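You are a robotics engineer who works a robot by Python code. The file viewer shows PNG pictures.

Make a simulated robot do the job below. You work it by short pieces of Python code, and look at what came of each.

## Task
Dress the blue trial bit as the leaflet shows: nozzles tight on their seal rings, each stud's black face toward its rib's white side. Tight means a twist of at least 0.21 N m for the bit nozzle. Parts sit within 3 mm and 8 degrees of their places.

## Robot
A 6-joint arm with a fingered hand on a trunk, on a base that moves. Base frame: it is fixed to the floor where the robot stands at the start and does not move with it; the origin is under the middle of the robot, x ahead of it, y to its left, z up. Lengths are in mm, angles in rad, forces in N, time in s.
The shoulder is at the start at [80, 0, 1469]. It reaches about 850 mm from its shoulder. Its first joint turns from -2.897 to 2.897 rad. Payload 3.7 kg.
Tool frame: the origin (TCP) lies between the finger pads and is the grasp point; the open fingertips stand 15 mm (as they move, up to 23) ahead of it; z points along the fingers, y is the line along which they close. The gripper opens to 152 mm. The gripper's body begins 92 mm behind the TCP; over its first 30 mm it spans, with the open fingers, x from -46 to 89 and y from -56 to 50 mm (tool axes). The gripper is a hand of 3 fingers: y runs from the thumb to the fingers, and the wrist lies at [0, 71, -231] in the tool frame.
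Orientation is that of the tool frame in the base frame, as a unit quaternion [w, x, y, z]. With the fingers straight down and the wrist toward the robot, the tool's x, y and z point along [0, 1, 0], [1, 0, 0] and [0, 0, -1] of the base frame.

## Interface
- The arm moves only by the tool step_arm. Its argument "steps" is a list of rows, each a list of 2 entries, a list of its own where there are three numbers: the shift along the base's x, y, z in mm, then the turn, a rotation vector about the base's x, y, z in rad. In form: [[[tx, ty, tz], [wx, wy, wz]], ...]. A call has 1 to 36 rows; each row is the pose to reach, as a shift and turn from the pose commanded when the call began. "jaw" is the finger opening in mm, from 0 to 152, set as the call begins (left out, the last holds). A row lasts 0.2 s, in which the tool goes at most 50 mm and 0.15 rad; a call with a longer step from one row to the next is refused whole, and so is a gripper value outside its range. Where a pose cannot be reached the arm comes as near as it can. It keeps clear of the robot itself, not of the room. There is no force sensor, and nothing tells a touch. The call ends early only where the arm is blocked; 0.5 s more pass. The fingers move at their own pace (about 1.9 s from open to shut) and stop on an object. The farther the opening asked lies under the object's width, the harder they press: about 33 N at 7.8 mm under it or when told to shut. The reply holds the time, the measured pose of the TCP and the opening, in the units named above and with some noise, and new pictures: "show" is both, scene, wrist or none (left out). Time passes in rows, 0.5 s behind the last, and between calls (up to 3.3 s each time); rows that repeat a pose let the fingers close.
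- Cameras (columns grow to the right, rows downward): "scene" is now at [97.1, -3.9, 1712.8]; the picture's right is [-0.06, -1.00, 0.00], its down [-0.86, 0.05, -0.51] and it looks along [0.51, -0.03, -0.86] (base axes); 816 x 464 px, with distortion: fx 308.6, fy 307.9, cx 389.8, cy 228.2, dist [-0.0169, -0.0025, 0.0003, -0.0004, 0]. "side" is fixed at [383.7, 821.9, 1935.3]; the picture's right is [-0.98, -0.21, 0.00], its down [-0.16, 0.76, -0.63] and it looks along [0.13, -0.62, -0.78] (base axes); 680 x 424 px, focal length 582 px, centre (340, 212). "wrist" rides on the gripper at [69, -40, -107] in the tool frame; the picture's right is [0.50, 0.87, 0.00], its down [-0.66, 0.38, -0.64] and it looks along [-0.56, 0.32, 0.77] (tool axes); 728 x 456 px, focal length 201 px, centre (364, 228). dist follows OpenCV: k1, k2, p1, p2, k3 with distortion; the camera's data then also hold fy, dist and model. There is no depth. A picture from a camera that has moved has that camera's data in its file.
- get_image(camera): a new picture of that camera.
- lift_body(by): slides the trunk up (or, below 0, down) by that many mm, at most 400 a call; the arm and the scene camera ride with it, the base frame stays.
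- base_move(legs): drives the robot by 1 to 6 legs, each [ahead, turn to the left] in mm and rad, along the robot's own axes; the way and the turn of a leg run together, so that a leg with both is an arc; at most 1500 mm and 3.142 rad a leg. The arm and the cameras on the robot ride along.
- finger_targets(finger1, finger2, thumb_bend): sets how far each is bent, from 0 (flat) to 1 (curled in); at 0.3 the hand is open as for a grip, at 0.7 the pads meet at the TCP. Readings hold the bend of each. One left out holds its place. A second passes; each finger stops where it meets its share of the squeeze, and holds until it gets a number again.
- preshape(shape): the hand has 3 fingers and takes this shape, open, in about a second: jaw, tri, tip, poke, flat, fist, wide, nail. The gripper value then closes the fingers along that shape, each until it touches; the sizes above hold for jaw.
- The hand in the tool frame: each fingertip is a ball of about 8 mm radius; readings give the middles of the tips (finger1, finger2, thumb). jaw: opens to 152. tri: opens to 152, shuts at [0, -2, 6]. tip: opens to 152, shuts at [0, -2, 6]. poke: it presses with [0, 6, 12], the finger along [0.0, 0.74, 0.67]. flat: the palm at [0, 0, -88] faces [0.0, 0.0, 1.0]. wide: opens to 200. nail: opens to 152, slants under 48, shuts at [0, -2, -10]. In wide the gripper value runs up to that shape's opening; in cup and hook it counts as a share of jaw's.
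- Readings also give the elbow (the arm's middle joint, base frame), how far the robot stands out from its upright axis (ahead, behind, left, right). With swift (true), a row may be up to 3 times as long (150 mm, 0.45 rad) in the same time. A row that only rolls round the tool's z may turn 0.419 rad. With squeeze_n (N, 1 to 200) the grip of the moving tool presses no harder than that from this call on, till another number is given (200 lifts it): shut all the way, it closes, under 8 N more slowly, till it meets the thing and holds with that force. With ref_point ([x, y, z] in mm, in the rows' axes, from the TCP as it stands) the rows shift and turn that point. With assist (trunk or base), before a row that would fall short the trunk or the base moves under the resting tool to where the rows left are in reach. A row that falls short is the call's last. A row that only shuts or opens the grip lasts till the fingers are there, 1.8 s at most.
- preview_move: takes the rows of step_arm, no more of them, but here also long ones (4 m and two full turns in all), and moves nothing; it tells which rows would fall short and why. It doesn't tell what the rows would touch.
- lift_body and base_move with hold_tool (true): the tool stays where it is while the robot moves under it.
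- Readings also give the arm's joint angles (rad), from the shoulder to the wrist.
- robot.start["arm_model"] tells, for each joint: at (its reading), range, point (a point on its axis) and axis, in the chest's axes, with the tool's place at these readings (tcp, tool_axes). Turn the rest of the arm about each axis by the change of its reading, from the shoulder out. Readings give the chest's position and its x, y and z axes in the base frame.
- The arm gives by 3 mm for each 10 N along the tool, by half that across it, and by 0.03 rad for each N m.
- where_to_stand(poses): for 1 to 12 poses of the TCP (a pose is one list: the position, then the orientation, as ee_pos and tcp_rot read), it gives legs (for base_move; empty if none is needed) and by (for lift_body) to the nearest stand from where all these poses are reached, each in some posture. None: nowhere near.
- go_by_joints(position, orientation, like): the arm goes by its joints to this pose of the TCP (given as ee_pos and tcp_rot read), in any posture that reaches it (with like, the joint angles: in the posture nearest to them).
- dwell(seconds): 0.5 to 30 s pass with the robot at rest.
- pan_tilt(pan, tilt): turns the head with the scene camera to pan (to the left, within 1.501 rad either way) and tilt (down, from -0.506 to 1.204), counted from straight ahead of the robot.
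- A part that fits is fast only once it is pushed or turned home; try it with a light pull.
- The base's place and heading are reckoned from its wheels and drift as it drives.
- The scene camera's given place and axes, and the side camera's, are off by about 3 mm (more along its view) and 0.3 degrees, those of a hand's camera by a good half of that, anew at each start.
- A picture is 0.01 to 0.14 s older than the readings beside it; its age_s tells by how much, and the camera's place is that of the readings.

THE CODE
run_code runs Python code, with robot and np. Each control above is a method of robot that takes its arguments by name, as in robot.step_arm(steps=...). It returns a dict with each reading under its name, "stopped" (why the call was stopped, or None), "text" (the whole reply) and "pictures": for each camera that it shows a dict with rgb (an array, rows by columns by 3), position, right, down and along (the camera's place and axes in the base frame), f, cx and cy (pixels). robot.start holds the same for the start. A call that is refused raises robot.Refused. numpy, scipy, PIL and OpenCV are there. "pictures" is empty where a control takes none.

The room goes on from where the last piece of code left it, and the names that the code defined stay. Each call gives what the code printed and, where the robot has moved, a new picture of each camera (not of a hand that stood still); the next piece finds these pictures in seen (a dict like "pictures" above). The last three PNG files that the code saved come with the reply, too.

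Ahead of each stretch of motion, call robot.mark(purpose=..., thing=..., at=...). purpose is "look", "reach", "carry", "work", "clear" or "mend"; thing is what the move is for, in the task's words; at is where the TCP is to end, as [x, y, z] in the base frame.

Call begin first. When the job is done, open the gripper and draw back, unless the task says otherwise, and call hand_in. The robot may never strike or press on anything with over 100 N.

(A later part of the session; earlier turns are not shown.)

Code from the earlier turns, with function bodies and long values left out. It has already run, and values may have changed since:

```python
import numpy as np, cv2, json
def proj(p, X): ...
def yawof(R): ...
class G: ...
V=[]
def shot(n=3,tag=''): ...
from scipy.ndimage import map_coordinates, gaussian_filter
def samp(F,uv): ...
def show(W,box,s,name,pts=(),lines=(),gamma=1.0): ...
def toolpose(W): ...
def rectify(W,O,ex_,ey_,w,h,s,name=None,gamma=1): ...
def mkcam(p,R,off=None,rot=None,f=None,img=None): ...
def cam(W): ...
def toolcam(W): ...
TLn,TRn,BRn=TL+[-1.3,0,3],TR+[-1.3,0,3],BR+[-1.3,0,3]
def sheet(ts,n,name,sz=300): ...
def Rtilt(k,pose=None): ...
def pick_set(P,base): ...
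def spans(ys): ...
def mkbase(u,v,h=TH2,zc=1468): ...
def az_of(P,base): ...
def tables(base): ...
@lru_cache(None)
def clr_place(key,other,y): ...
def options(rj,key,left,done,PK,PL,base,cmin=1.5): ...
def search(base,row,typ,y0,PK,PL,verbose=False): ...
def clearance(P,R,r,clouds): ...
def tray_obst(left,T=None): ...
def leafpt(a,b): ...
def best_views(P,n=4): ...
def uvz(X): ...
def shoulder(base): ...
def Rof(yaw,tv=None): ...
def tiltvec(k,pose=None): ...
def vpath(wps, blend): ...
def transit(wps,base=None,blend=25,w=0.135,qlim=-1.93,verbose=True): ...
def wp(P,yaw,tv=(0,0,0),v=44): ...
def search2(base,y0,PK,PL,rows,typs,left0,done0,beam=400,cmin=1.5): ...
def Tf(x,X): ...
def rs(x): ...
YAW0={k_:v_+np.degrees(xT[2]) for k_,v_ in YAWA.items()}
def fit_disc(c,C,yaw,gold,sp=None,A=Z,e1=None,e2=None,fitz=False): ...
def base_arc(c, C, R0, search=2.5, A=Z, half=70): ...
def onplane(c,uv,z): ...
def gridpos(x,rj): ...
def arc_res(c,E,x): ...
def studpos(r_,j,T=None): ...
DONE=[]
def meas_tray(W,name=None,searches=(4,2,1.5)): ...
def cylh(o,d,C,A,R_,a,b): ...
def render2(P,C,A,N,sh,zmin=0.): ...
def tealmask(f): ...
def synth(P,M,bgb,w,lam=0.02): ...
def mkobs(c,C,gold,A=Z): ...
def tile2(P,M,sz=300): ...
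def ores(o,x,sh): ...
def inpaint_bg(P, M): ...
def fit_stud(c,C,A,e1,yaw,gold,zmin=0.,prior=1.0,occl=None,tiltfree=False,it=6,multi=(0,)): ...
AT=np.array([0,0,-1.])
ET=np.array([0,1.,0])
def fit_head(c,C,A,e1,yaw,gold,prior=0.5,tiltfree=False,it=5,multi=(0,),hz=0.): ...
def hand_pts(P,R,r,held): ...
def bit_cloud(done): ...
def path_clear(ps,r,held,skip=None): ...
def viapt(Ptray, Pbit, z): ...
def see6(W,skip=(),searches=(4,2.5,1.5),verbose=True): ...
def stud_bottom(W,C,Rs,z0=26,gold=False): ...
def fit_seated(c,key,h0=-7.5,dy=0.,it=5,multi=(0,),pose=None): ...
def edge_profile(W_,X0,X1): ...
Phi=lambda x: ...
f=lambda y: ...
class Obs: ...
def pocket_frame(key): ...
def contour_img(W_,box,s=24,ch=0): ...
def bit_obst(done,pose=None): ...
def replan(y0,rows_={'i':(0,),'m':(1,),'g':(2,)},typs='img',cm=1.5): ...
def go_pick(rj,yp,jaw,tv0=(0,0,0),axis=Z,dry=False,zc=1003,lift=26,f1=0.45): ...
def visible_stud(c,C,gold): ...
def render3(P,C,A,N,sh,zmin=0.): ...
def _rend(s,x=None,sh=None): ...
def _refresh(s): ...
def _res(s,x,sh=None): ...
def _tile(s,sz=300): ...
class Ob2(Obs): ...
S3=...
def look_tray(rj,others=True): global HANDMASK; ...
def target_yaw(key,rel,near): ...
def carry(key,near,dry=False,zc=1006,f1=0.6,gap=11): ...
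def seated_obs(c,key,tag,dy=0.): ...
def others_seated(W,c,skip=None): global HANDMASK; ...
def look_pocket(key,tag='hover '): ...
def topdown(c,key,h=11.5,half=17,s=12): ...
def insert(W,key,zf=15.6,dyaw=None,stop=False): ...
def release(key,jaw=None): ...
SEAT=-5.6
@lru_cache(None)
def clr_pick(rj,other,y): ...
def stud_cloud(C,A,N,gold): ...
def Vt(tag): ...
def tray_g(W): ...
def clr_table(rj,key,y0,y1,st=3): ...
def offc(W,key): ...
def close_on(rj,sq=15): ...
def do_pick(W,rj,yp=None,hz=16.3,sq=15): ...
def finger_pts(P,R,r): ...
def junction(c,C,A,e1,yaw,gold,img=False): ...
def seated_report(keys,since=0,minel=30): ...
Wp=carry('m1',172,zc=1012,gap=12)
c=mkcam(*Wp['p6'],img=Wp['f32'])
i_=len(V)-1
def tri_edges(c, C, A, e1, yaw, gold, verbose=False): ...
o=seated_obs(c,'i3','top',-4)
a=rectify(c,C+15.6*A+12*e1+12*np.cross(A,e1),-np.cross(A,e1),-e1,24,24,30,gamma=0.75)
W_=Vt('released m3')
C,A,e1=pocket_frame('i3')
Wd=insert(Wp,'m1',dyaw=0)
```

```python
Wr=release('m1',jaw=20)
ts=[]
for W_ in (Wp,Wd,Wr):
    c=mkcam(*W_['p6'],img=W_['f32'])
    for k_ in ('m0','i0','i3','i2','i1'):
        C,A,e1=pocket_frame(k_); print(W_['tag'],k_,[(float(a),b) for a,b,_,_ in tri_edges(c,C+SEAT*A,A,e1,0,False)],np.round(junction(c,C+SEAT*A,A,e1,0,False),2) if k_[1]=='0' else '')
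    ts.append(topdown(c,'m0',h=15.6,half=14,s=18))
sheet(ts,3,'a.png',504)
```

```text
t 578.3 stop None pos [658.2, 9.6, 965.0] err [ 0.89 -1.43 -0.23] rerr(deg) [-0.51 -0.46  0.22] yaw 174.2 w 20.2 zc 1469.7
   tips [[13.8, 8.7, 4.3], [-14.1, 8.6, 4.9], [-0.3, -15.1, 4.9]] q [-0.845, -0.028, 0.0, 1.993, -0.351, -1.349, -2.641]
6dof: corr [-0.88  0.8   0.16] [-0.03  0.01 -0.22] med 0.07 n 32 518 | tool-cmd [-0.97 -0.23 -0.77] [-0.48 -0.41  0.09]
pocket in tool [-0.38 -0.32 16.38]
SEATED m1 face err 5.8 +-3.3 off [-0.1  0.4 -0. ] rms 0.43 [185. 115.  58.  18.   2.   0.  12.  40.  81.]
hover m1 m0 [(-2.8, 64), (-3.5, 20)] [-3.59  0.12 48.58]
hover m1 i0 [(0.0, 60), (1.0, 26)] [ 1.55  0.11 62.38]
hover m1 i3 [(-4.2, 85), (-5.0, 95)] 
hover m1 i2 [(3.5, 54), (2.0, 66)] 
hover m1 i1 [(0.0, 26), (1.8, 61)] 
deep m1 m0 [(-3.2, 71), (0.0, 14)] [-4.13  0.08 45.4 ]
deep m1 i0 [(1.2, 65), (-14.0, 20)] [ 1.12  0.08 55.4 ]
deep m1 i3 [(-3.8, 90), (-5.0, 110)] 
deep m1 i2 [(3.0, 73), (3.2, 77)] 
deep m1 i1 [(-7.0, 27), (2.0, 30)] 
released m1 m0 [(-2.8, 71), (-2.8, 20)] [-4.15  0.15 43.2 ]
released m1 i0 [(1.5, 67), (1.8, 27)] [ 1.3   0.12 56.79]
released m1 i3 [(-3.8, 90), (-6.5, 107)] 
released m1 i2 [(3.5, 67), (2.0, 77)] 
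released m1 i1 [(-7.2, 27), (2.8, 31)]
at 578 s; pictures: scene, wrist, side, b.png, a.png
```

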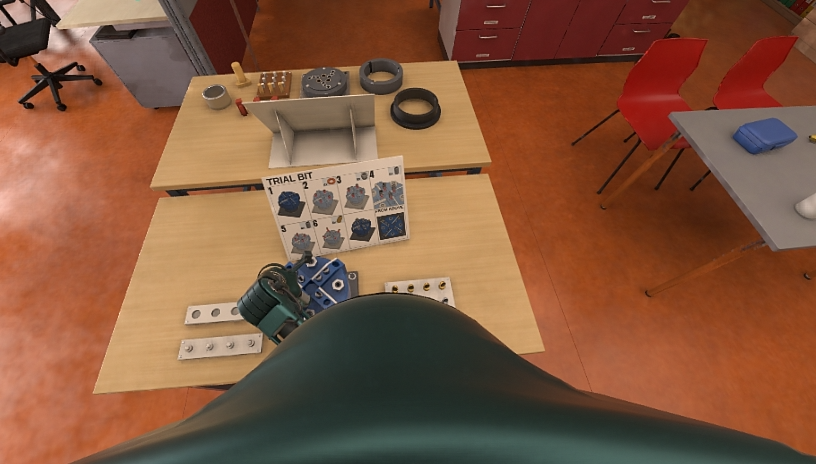

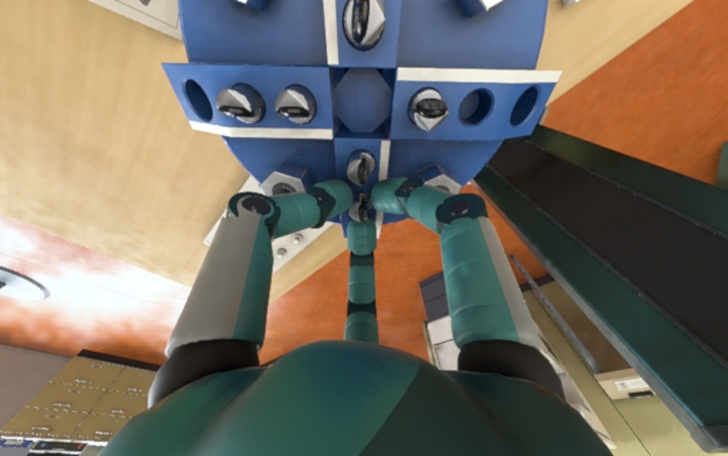

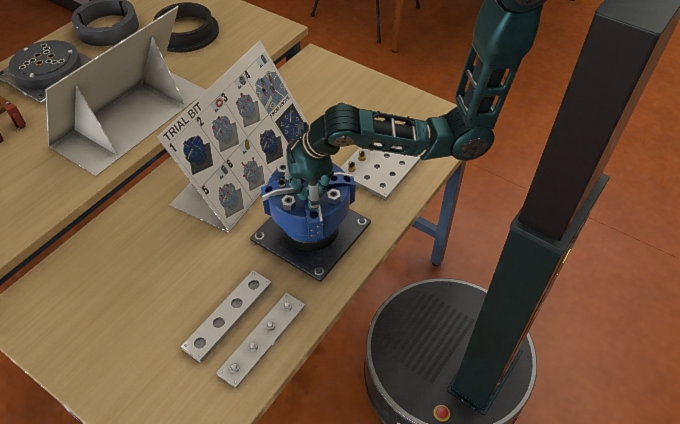

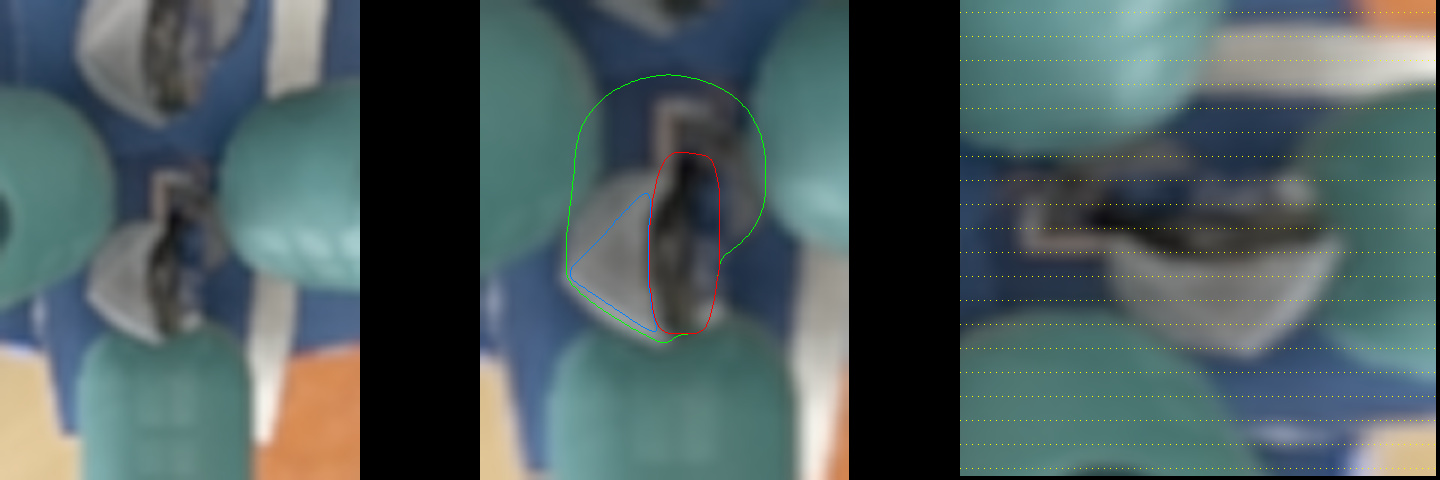

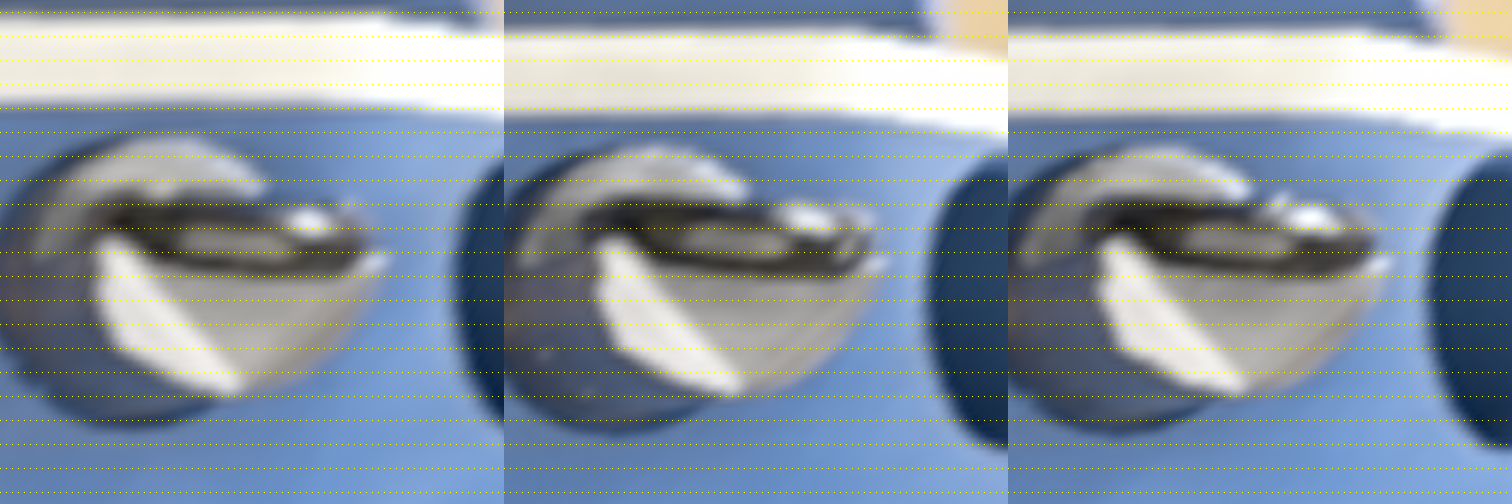

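```python
Wr2=shot(12,'released m1 b'); see6(Wr2,('m1',),verbose=False)
c=mkcam(*Wr2['p6'],img=Wr2['f32']); cd=mkcam(*Wd['p6'],img=Wd['f32']); C,A,e1=pocket_frame('m1'); e2=np.cross(A,e1)
hd_=(Wd['p6'][0]+Wd['p6'][1]@Wd['o'].pose()[0]-C)@A; print(hd_)
def td2(c,C,A,e1,h,half=11,s=26):
    e2=np.cross(A,e1); a=rectify(c,C+h*A+half*e1+half*e2,-e2,-e1,2*half,2*half,s,gamma=0.7).copy()
    for y in range(13,2*half*s,26): a[y,::8]=(255,255,0)
    a[::6,half*s]=(255,0,0); return a
Ci1=pocket_frame('i1')[0]
sheet([td2(cd,C,A,e1,hd_+21.2),td2(c,C,A,e1,15.6),td2(c,Ci1,A,e1,15.6)],3,'a.png',572)
print(tri_edges(c,C+SEAT*A,A,e1,3,False),junction(c,C+SEAT*A,A,e1,3,False))
for d in (-3,6): o=seated_obs(c,'m1','again',d); print(o.x.round(1),o.sig)
o=seated_obs(c,'i1','again',0); print('i1',o.x.round(1),o.sig)
```

```text
0.3761532271627175
[(np.float64(-2.5), 13, np.float64(0.9), 12), (np.float64(4.8), 44, np.float64(-0.9), 12)] (np.float64(7.401454168093908), np.float64(0.19733081169081468), np.float32(32.578625))
[-0.1  0.4  5.6 -0. ] 3.1479699105522605
[-0.   0.3  6.8 -0.2] 3.21481444748412
i1 [-0.   1.1  4.7  1.3] 3.260222106771865
at 578 s; pictures: a.png
```

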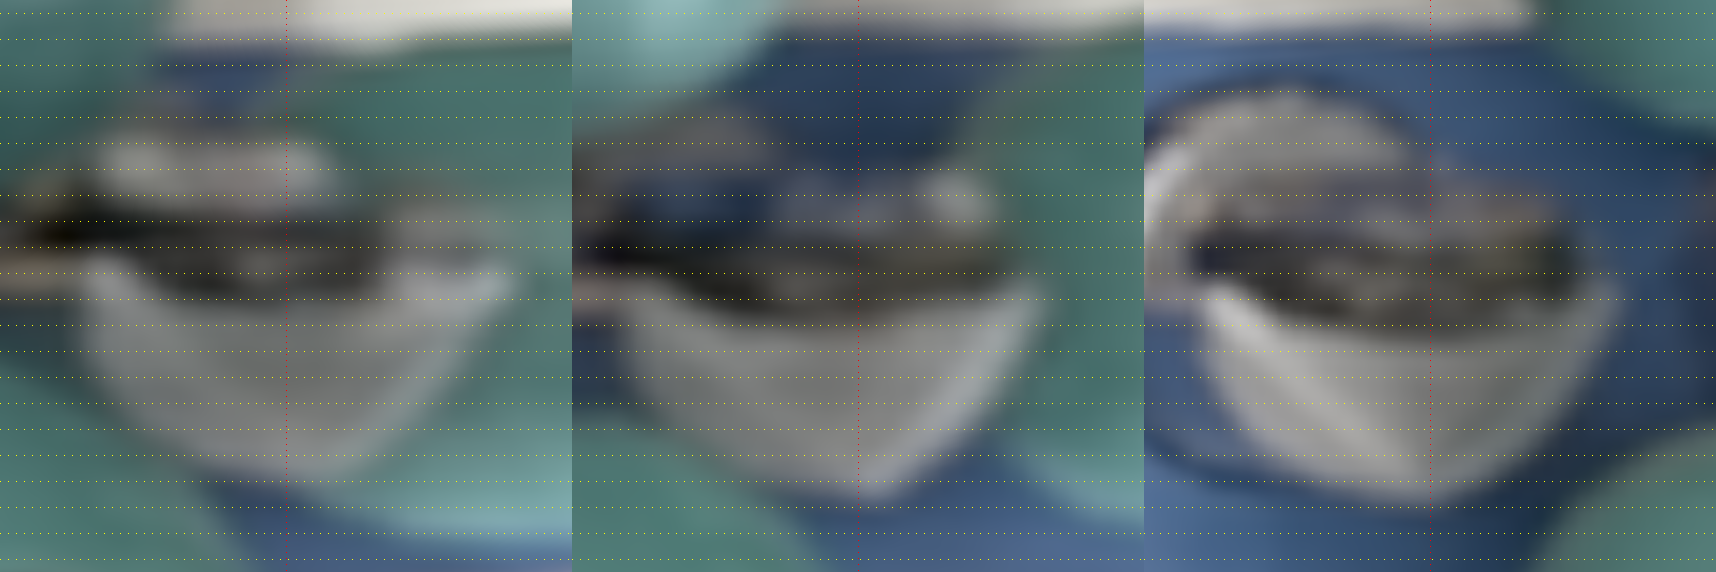

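```python
clr_table((1,3),'m2',6,24,3)
PLN=replan(round(G.yaw))
```

```text
pick 6 clr 10.4 m 0.26 | place 140 clr 4.6 m 0.37
pick 9 clr 9.2 m 0.28 | place 143 clr 5.7 m 0.40
pick 12 clr 8.1 m 0.30 | place 146 clr 5.7 m 0.40
pick 15 clr 7.2 m 0.32 | place 149 clr 4.8 m 0.39
pick 18 clr 6.4 m 0.34 | place 152 clr 3.9 m 0.38
pick 21 clr 4.9 m 0.36 | place 155 clr 3.0 m 0.38
pick 24 clr 3.5 m 0.39 | place 158 clr 1.9 m 0.37
cost 1040
    (1, 3) m2 18 152 6.4 3.9
    (2, 1) g1 98 144 5.1 4.0
    (2, 2) g3 38 -108 6.1 8.6
    (2, 0) g0 -128 -152 9.0 9.0
    (2, 3) g2 -222 -114 9.0 7.0
at 578 s; pictures: none, as the robot has not moved
```

```python
Wh=go_pick((1,3),13,None,side=offc(Wr,'m1')*0.7,f1=0.35)
```

```text
rows 24 relief 0 margin 0.21 max dq 0.18 reach 562
clear [3, 5, 10, 14, 14, 19, 29, 37, 40, 47, 53, 60, 71, 83, 99, 99, 98, 88, 76, 64, 51, 38, 19, 12]
margin [0.36, 0.34, 0.41, 0.42, 0.39, 0.36, 0.34, 0.33, 0.31, 0.3, 0.29, 0.28, 0.28, 0.27, 0.25, 0.24, 0.23, 0.22, 0.22, 0.21, 0.21, 0.22, 0.27, 0.32]
t 583.7 stop None pos [523.1, -386.6, 820.0] err [ 0.8  -3.31  1.3 ] rerr(deg) [0.36 0.45 0.07] yaw 13.1 w 20.1 zc 1469.7
   tips [[15.1, 9.2, 6.4], [-16.3, 9.4, 6.2], [-0.1, -18.3, 5.2]] q [0.393, 0.298, 0.0, 1.009, -0.59, -1.698, -0.993]
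tray shift [ 0.4   0.01 -0.05] rot 0.11 rms 0.21 [(0, 1), (0, 2), (0, 3), (1, 0), (1, 1), (1, 2), (1, 3), (2, 0), (2, 1), (2, 3)] | pose err [ 0.28 -1.77  1.69] | ee err [ 0.8  -3.31  1.3 ]
   (1, 3) yaw 163.6 +-4.3 (was 160) off [ 0.  -0.2] rms 0.38
   (2, 0) yaw 138.9 +-1.1 (was 138) off [0.1 0.3] rms 0.88
   (2, 1) yaw 155.7 +-1.9 (was 158) off [0.1 0.1] rms 0.56
   (2, 3) yaw 188.6 +-2.9 (was 184) off [-0.1 -0.1] rms 0.97
stud in tool [ 1.26  0.96 44.75]
at 584 s; pictures: scene, wrist, side, a.png
```

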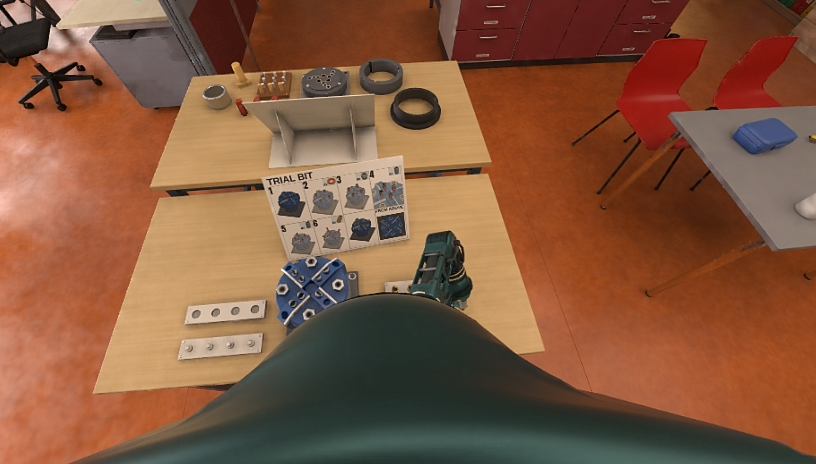

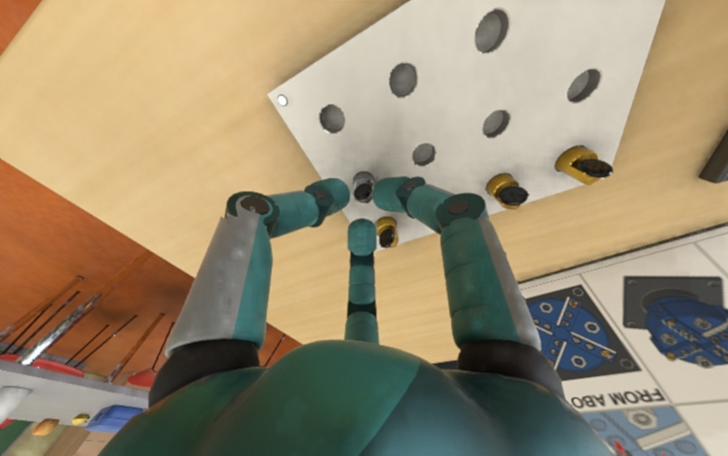

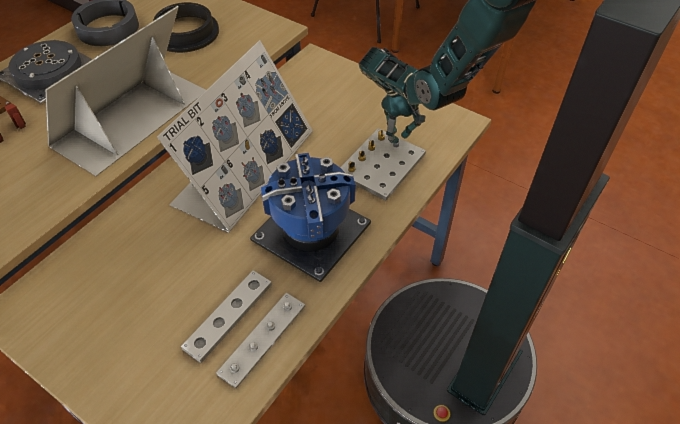

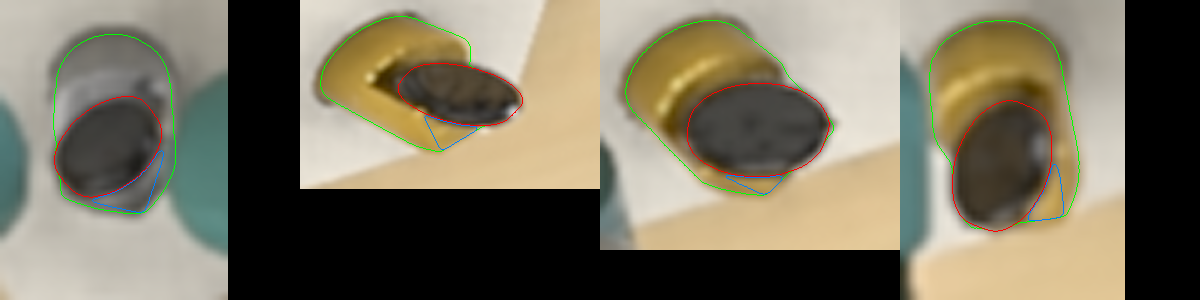

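```python
Wg=do_pick(Wh,(1,3))
if Wg is not None:
    h=G.held; h['rel']=YAW0[(1,3)]-yawof(toolpose(Wg)[1])-0.5; print(h['rel']); ps=carry('m2',147,dry=True,zc=1010,gap=12,f1=0.8)
```

```text
arm offset [-0.41 -1.76  1.74] shift [ -0.22   0.9  -27.71]
tray shift [-0.04 -0.31 -1.38] rot 0.17 rms 0.23 [(0, 1), (0, 2), (0, 3), (1, 0), (1, 1), (1, 2), (2, 0), (2, 1), (2, 3)] | pose err [ 0.22 -1.31 -0.72] | ee err [ 0.52 -1.61  0.21]
stud in tool [-0.16  0.54 15.95]
t 585.7 stop None pos [521.6, -383.4, 790.6] err [-0.48 -1.01 -0.39] rerr(deg) [0.45 0.38 0.24] yaw 13.2 w 13.3 zc 1469.7
   tips [[11.3, 6.0, 5.5], [-13.5, 7.0, 5.3], [-0.6, -12.5, 4.7]] q [0.389, 0.354, 0.0, 0.792, -0.583, -1.566, -0.902]
tray shift [-0.43  0.1  -0.05] rot 0.14 rms 0.23 [(0, 1), (0, 2), (0, 3), (1, 0), (1, 1), (1, 2), (2, 0), (2, 1), (2, 3)] | pose err [-0.63 -0.39 -0.01] | ee err [-0.48 -1.01 -0.39]
stud in tool [-0.74  0.73 15.32]
in hand: face 144.5 +-4.0 (expected 146.3) head [-0.69  0.78 15.32] rms 0.42
145.7579522861842
rows 22 relief 0 margin 0.23 max dq 0.19 reach 579
yaw 13.0 -> 147.4 clear [11, 13, 20, 36, 50, 55, 64, 76, 84, 95, 99, 94, 81, 71, 64, 59, 54, 41, 31, 25, 11, 5]
margin [0.42, 0.36, 0.26, 0.24, 0.23, 0.23, 0.24, 0.24, 0.25, 0.26, 0.27, 0.28, 0.28, 0.29, 0.29, 0.3, 0.3, 0.3, 0.31, 0.34, 0.39, 0.41]
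at 586 s; pictures: scene, wrist, side, b.png
```

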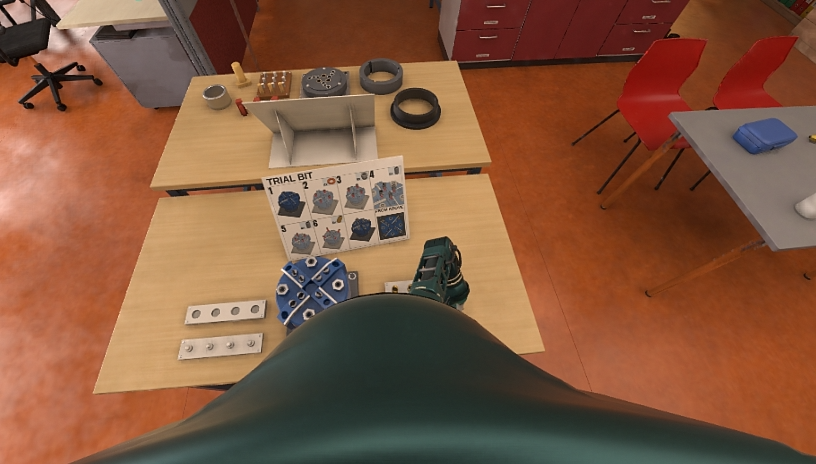

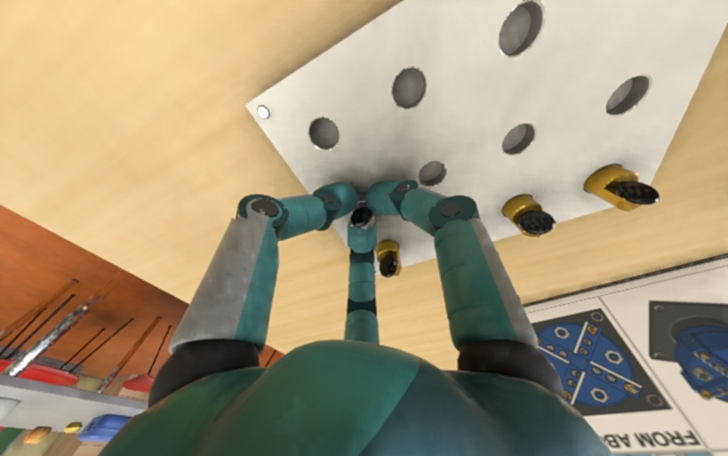

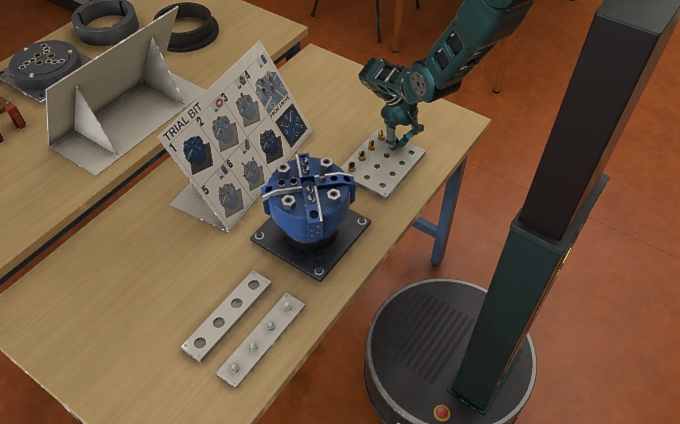

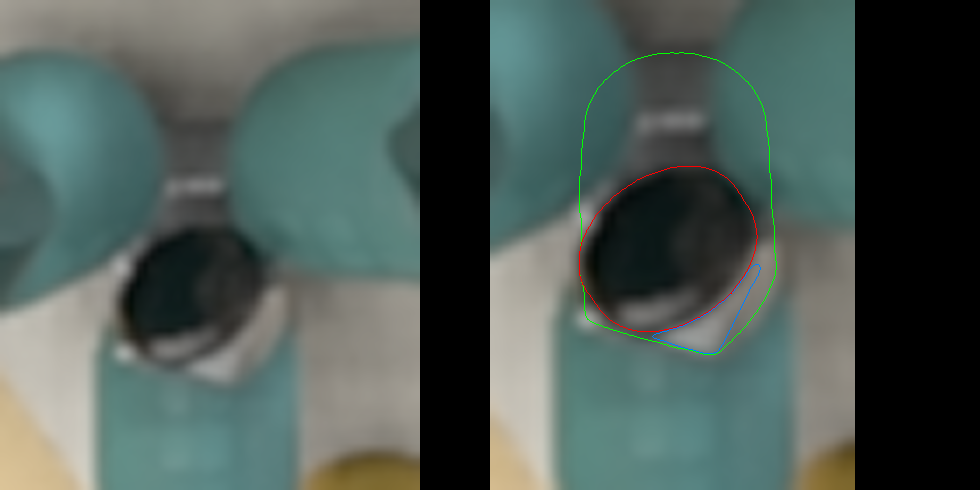

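```python
G.held['rel']=145.2
Wp=carry('m2',147,zc=1010,gap=12,f1=0.8)
c=mkcam(*Wp['p6'],img=Wp['f32']); seated_report(DONE,since=len(V)-1)
```

```text
rows 22 relief 0 margin 0.23 max dq 0.19 reach 579
yaw 13.0 -> 147.9 clear [11, 13, 20, 36, 50, 55, 64, 77, 84, 95, 99, 94, 81, 71, 64, 59, 54, 41, 31, 25, 11, 5]
margin [0.42, 0.36, 0.26, 0.24, 0.23, 0.23, 0.24, 0.24, 0.25, 0.26, 0.27, 0.28, 0.29, 0.29, 0.3, 0.3, 0.3, 0.29, 0.31, 0.33, 0.38, 0.4]
t 590.6 stop None pos [625.7, -71.0, 986.4] err [ 1.2  -3.78  1.7 ] rerr(deg) [-0.41  0.03  0.23] yaw 148.2 w 13.3 zc 1469.7
   tips [[11.3, 6.0, 5.5], [-12.5, 7.4, 4.8], [0.1, -12.3, 5.0]] q [-0.702, -0.115, 0.0, 2.169, -0.51, -1.548, -2.421]
6dof: corr [-0.43  0.51 -0.37] [-0.12  0.09 -0.15] med 0.09 n 49 301 | tool-cmd [-0.97 -1.25  1.14] [-0.62  0.05  0.15]
pocket in tool [-2.67  0.76 37.74] axis [ 0.01 -0.01 -1.  ]
in hand: face 142.1 +-3.2 (was 145.2) head [-1.38  1.12 15.32] (was [-0.69  0.78 15.32] ) rms 0.43 | face error -2.9
end of stud [23.3 23.5 23.4 23.4 23.5 23.7 23.8] expected 23.5
   seated i1 face err 5.2 +-4.1 off [-0.1  1.  -0.3] rms 0.51 view az 47 el 44
   seated m0 face err 16.8 +-32.8 off [0. 0. 0.] rms 0.09 view az 114 el 38
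   seated m3 face err -5.0 +-4.7 off [-2.1 -0.6  2.6] rms 1.36 view az -173 el 54
   seated m1 face err -1.5 +-2.5 off [-0.1  0.7 -0.8] rms 0.49 view az 53 el 40
m0 hover m2 az 114 el 37 [11.45  0.39  1.26]
m3 hover m2 az -173 el 53 [-5.19  0.03 39.44]
at 591 s; pictures: scene, wrist, side, a.png
```

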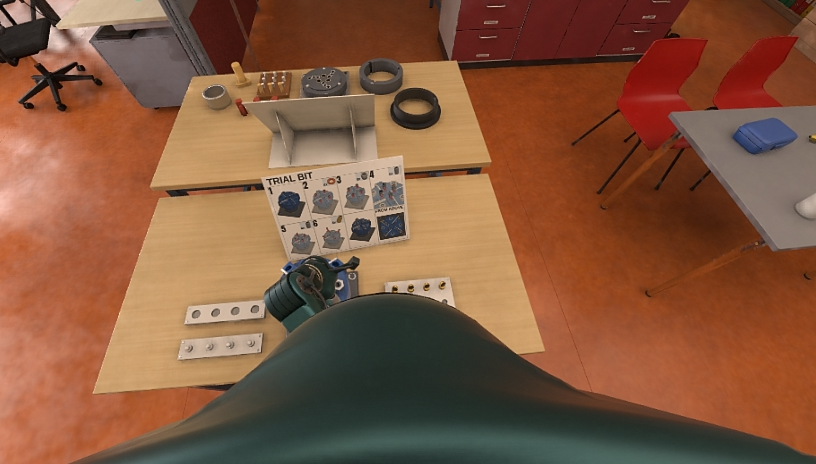

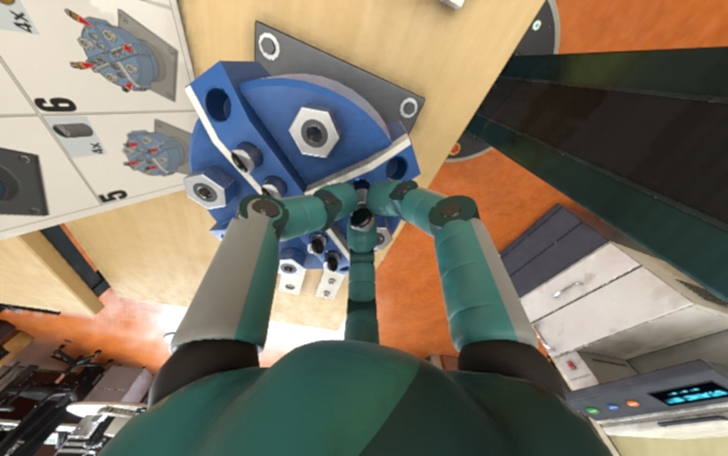

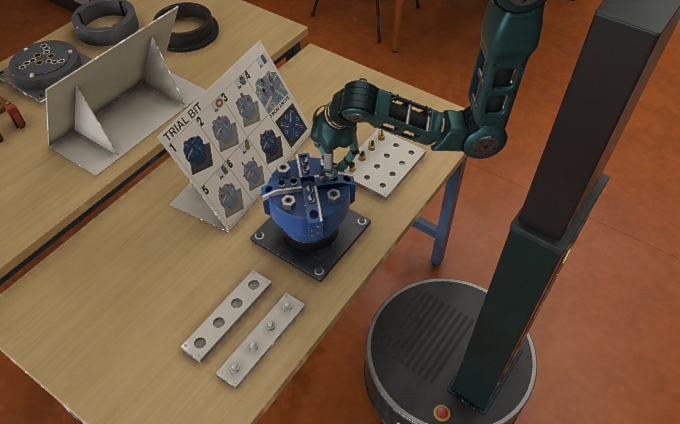

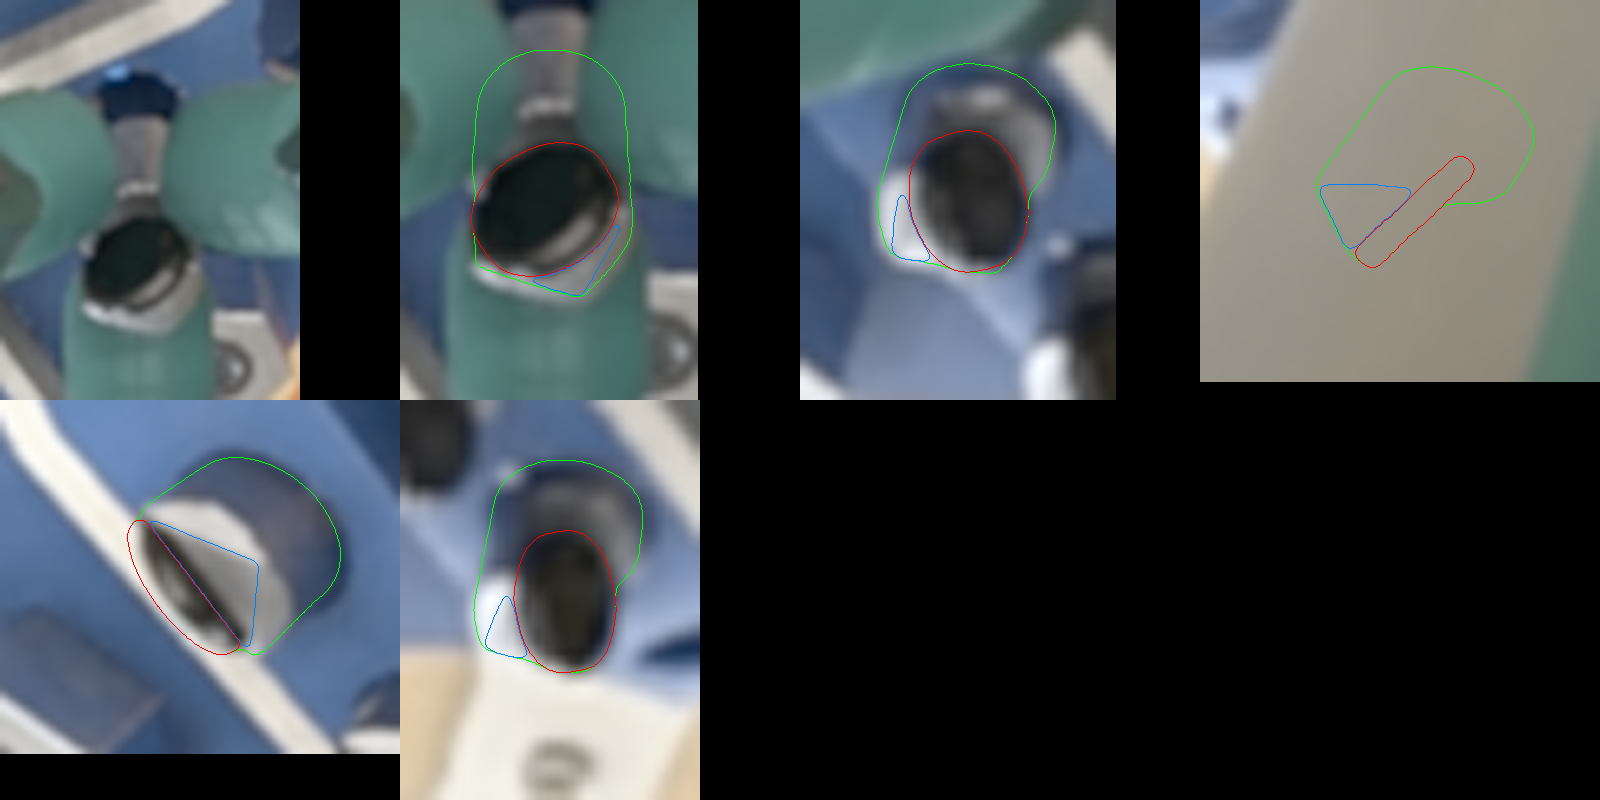

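```python
ts=[]
for tag,C_ in (('grip 00',[0.57,1.18,15.45]),('hover i3',[0.57,1.18,15.45]),('deep i3',[0.57,1.18,15.45]),('grip 13',[-0.7,0.8,15.32]),('hover m2',[-1.3,1.1,15.32])):
    W_=Vt(tag); o=Ob2(toolcam(W_),np.array(C_),AT,ET,143,False,head=True,prior=0.7).fit(); print(tag,o.x.round(1),'+-%.1f'%o.sig,[(float(a),b) for a,b,_,_ in tri_edges(toolcam(W_),o.pose()[0],AT,ET,143,False)])
    y=np.radians(143); N=np.cos(y)*ET+np.sin(y)*np.cross(AT,ET); ts.append(td2(toolcam(W_),o.pose()[0],AT,N,21.2,half=11,s=16))
W_=Vt('released i3'); C,A,e1=pocket_frame('i3'); c=mkcam(*W_['p6'],img=W_['f32']); o=seated_obs(c,'i3','x'); print('released i3',o.x.round(1))
sheet(ts,5,'a.png',352)
# leaflet, top-view panel
print(TLn,e1.shape)
for tag in ('hover 13','at 13','hover 12','hover i0','deep i0','hover 00'):
    print(tag,uvz(cam(Vt(tag))['position']))
show(Vt('at 13'),(520,285,690,425),7,'b.png',gamma=0.8)
show(Vt('deep i0'),(600,0,728,115),9,'c.png',gamma=0.8)
```

```text
grip 00 [ -0.1   0.2 139.7] +-3.6 [(129.0, 21), (138.5, 24)]
hover i3 [ -0.   -0.  147.5] +-3.0 [(154.0, 19), (139.5, 37)]
deep i3 [ -0.1   0.  145.7] +-2.4 [(154.0, 19), (137.5, 37)]
grip 13 [ -0.    0.  144.2] +-4.1 [(133.0, 16), (133.0, 13)]
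hover m2 [  0.1  -0.2 140.5] +-3.1 [(144.2, 36), (139.2, 14)]
released i3 [ 0.3 -0.3 -1.1 -0.1]
[1009.    -21.76 1026.21] (3,)
hover 13 [ 559.46 -131.01  926.56]
at 13 [ 558.89 -129.84  896.56]
hover 12 [ 599.81 -184.7   922.57]
hover i0 [ 738.39  268.35 1091.96]
deep i0 [ 741.46  267.95 1070.05]
hover 00 [507.18  13.3  924.76]
at 591 s; pictures: a.png, b.png, c.png
```

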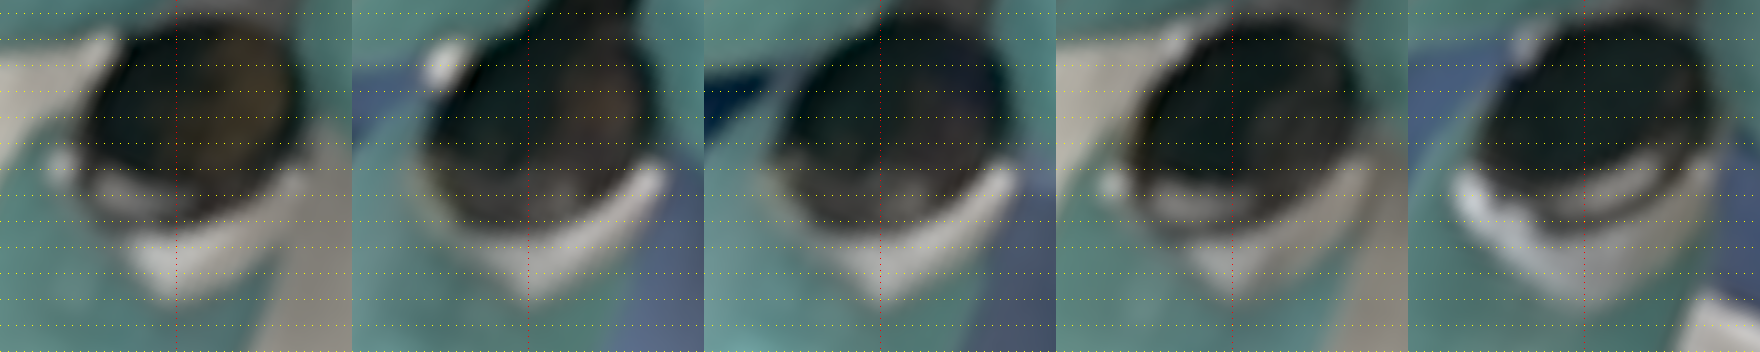

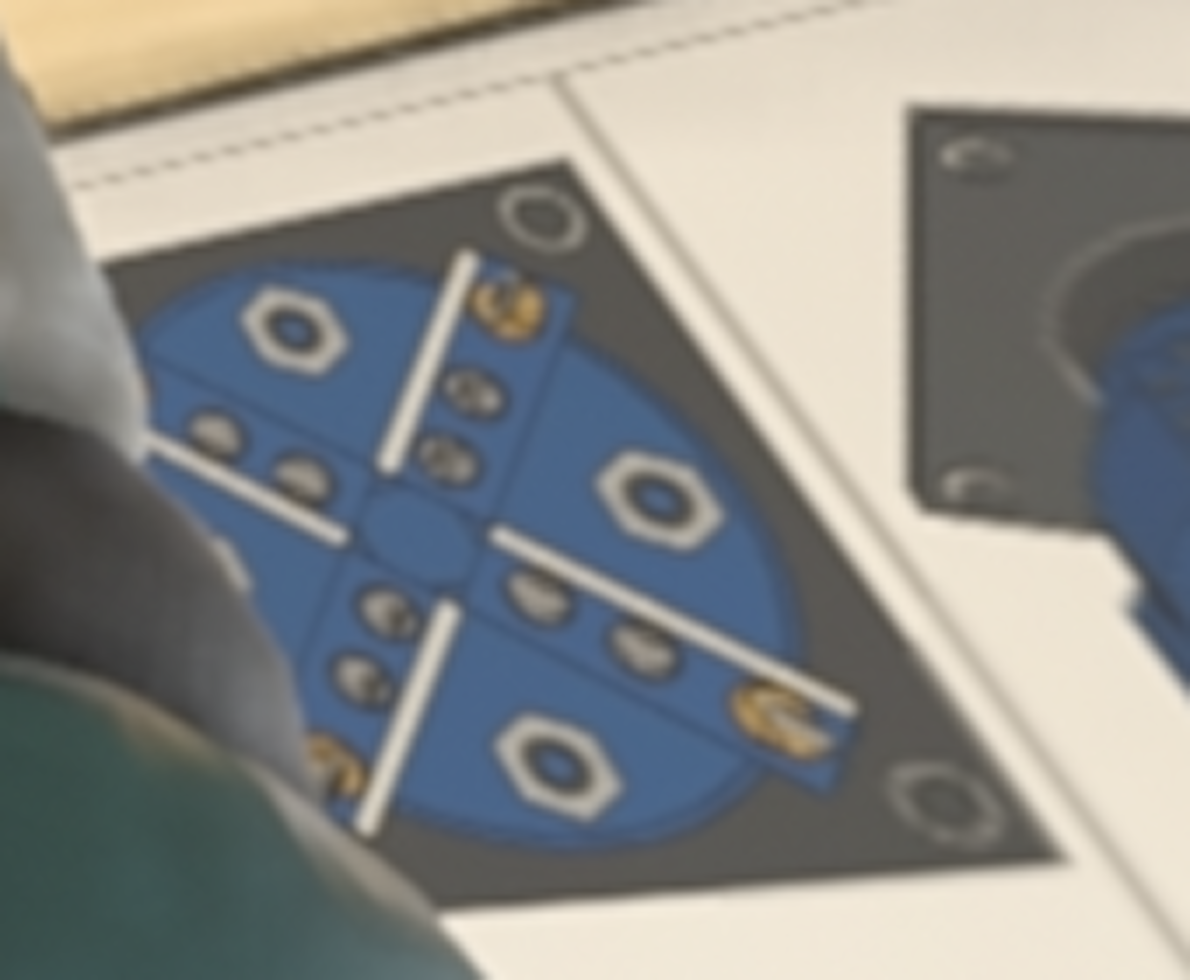

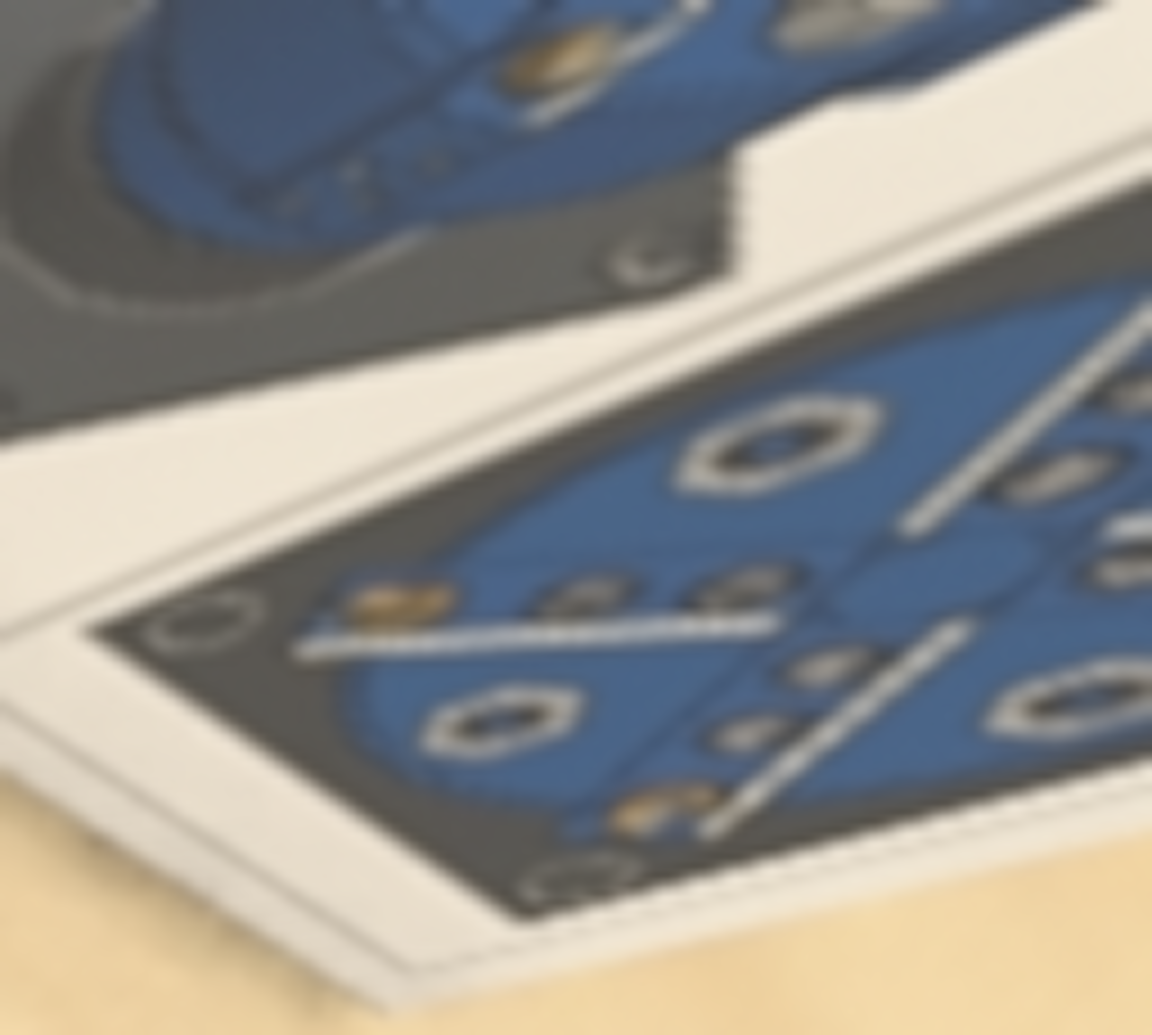

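```python
import inspect
import dis
Wd=insert(Wp,'m2',dyaw=1.5)
```

```text
end [-1.38  1.21 24.62] lateral [0.83 0.35 0.  ] gap 13.1 turn 1.5
t 591.9 stop None pos [626.8, -68.7, 964.4] err [ 1.47 -1.83  1.85] rerr(deg) [-0.61 -0.08  0.17] yaw 149.6 w 13.3 zc 1469.7
   tips [[11.3, 6.0, 5.5], [-12.5, 7.4, 4.8], [0.1, -12.3, 5.0]] q [-0.698, -0.134, 0.0, 2.1, -0.501, -1.457, -2.398]
6dof: corr [-0.99  0.18  0.01] [-0.02  0.17 -0.01] med 0.09 n 27 274 | tool-cmd [-0.13 -1.35  0.8 ] [-0.5   0.01 -0.  ]
pocket in tool [-1.38  1.89 15.26] axis [ 0.01 -0.   -1.  ]
in hand: face 141.1 +-3.0 (was 142.1) head [-1.41  1.28 15.32] (was [-1.38  1.12 15.32] ) rms 0.43 | face error -2.6
   seated i1 face err 2.1 +-4.3 off [-0.   0.8 -0.3] rms 0.56 view az 48 el 38
   seated m0 face err 10.4 +-13.6 off [-0.1 -0.   0.4] rms 0.08 view az 115 el 33
   seated m3 face err -3.9 +-2.5 off [-0.9 -0.2  0.1] rms 0.80 view az -172 el 50
   seated m1 face err -0.9 +-2.6 off [ 0.1  0.8 -0.4] rms 0.53 view az 55 el 35
at 592 s; pictures: scene, wrist, side, a.png
```

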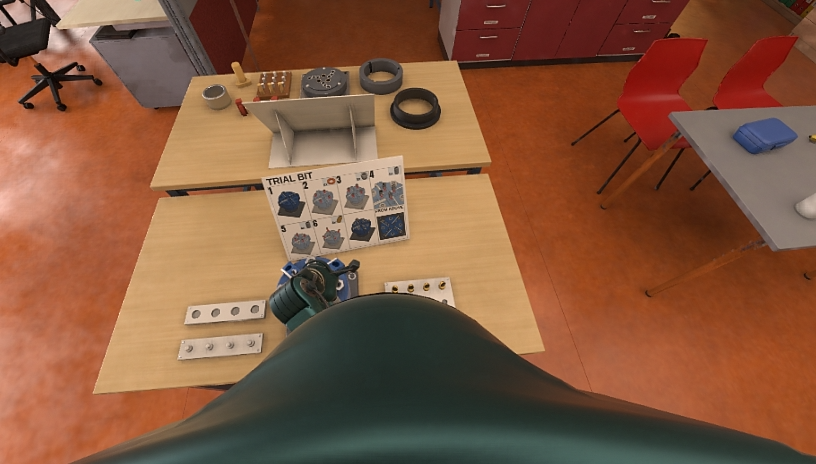

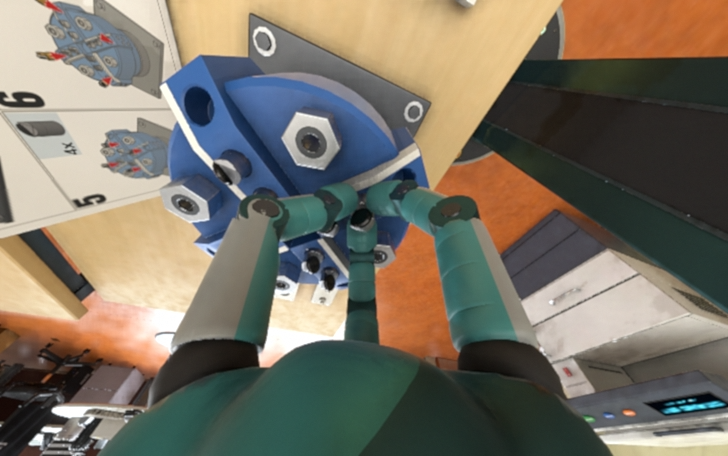

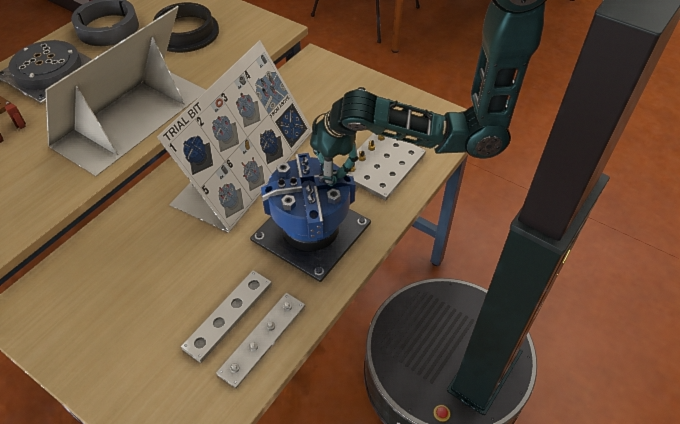

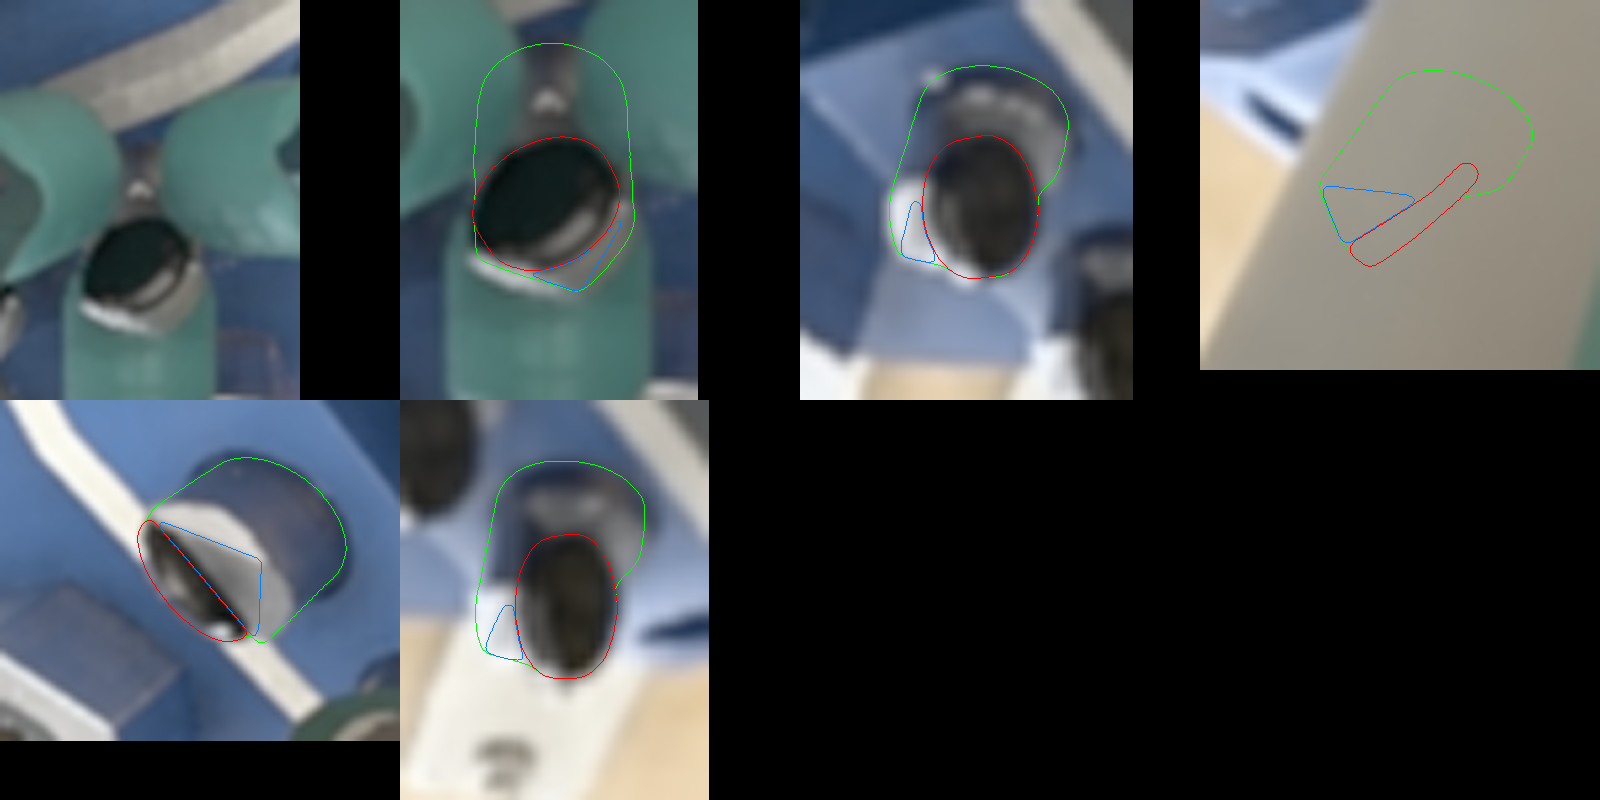

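```python
Wr=release('m2',jaw=20)
```

```text
t 593.2 stop None pos [627.2, -68.8, 962.9] err [ 1.87 -1.93  0.35] rerr(deg) [-0.4  -0.23  0.07] yaw 149.5 w 20.2 zc 1469.7
   tips [[13.1, 8.1, 5.1], [-14.3, 8.3, 4.2], [0.0, -15.5, 4.7]] q [-0.7, -0.134, 0.0, 2.096, -0.501, -1.457, -2.395]
6dof: corr [-0.43 -0.97  0.31] [-0.02  0.13 -0.05] med 0.09 n 27 283 | tool-cmd [ 0.2  -0.04  0.75] [-0.47 -0.01  0.05]
pocket in tool [-0.07  1.51 15.22]
SEATED m2 face err -4.1 +-4.2 off [0.8 0.5 0.2] rms 0.50 [ 79.  42.  16.   3.   0.   5.  27.  61. 101.]
at 593 s; pictures: scene, wrist, side, b.png
```

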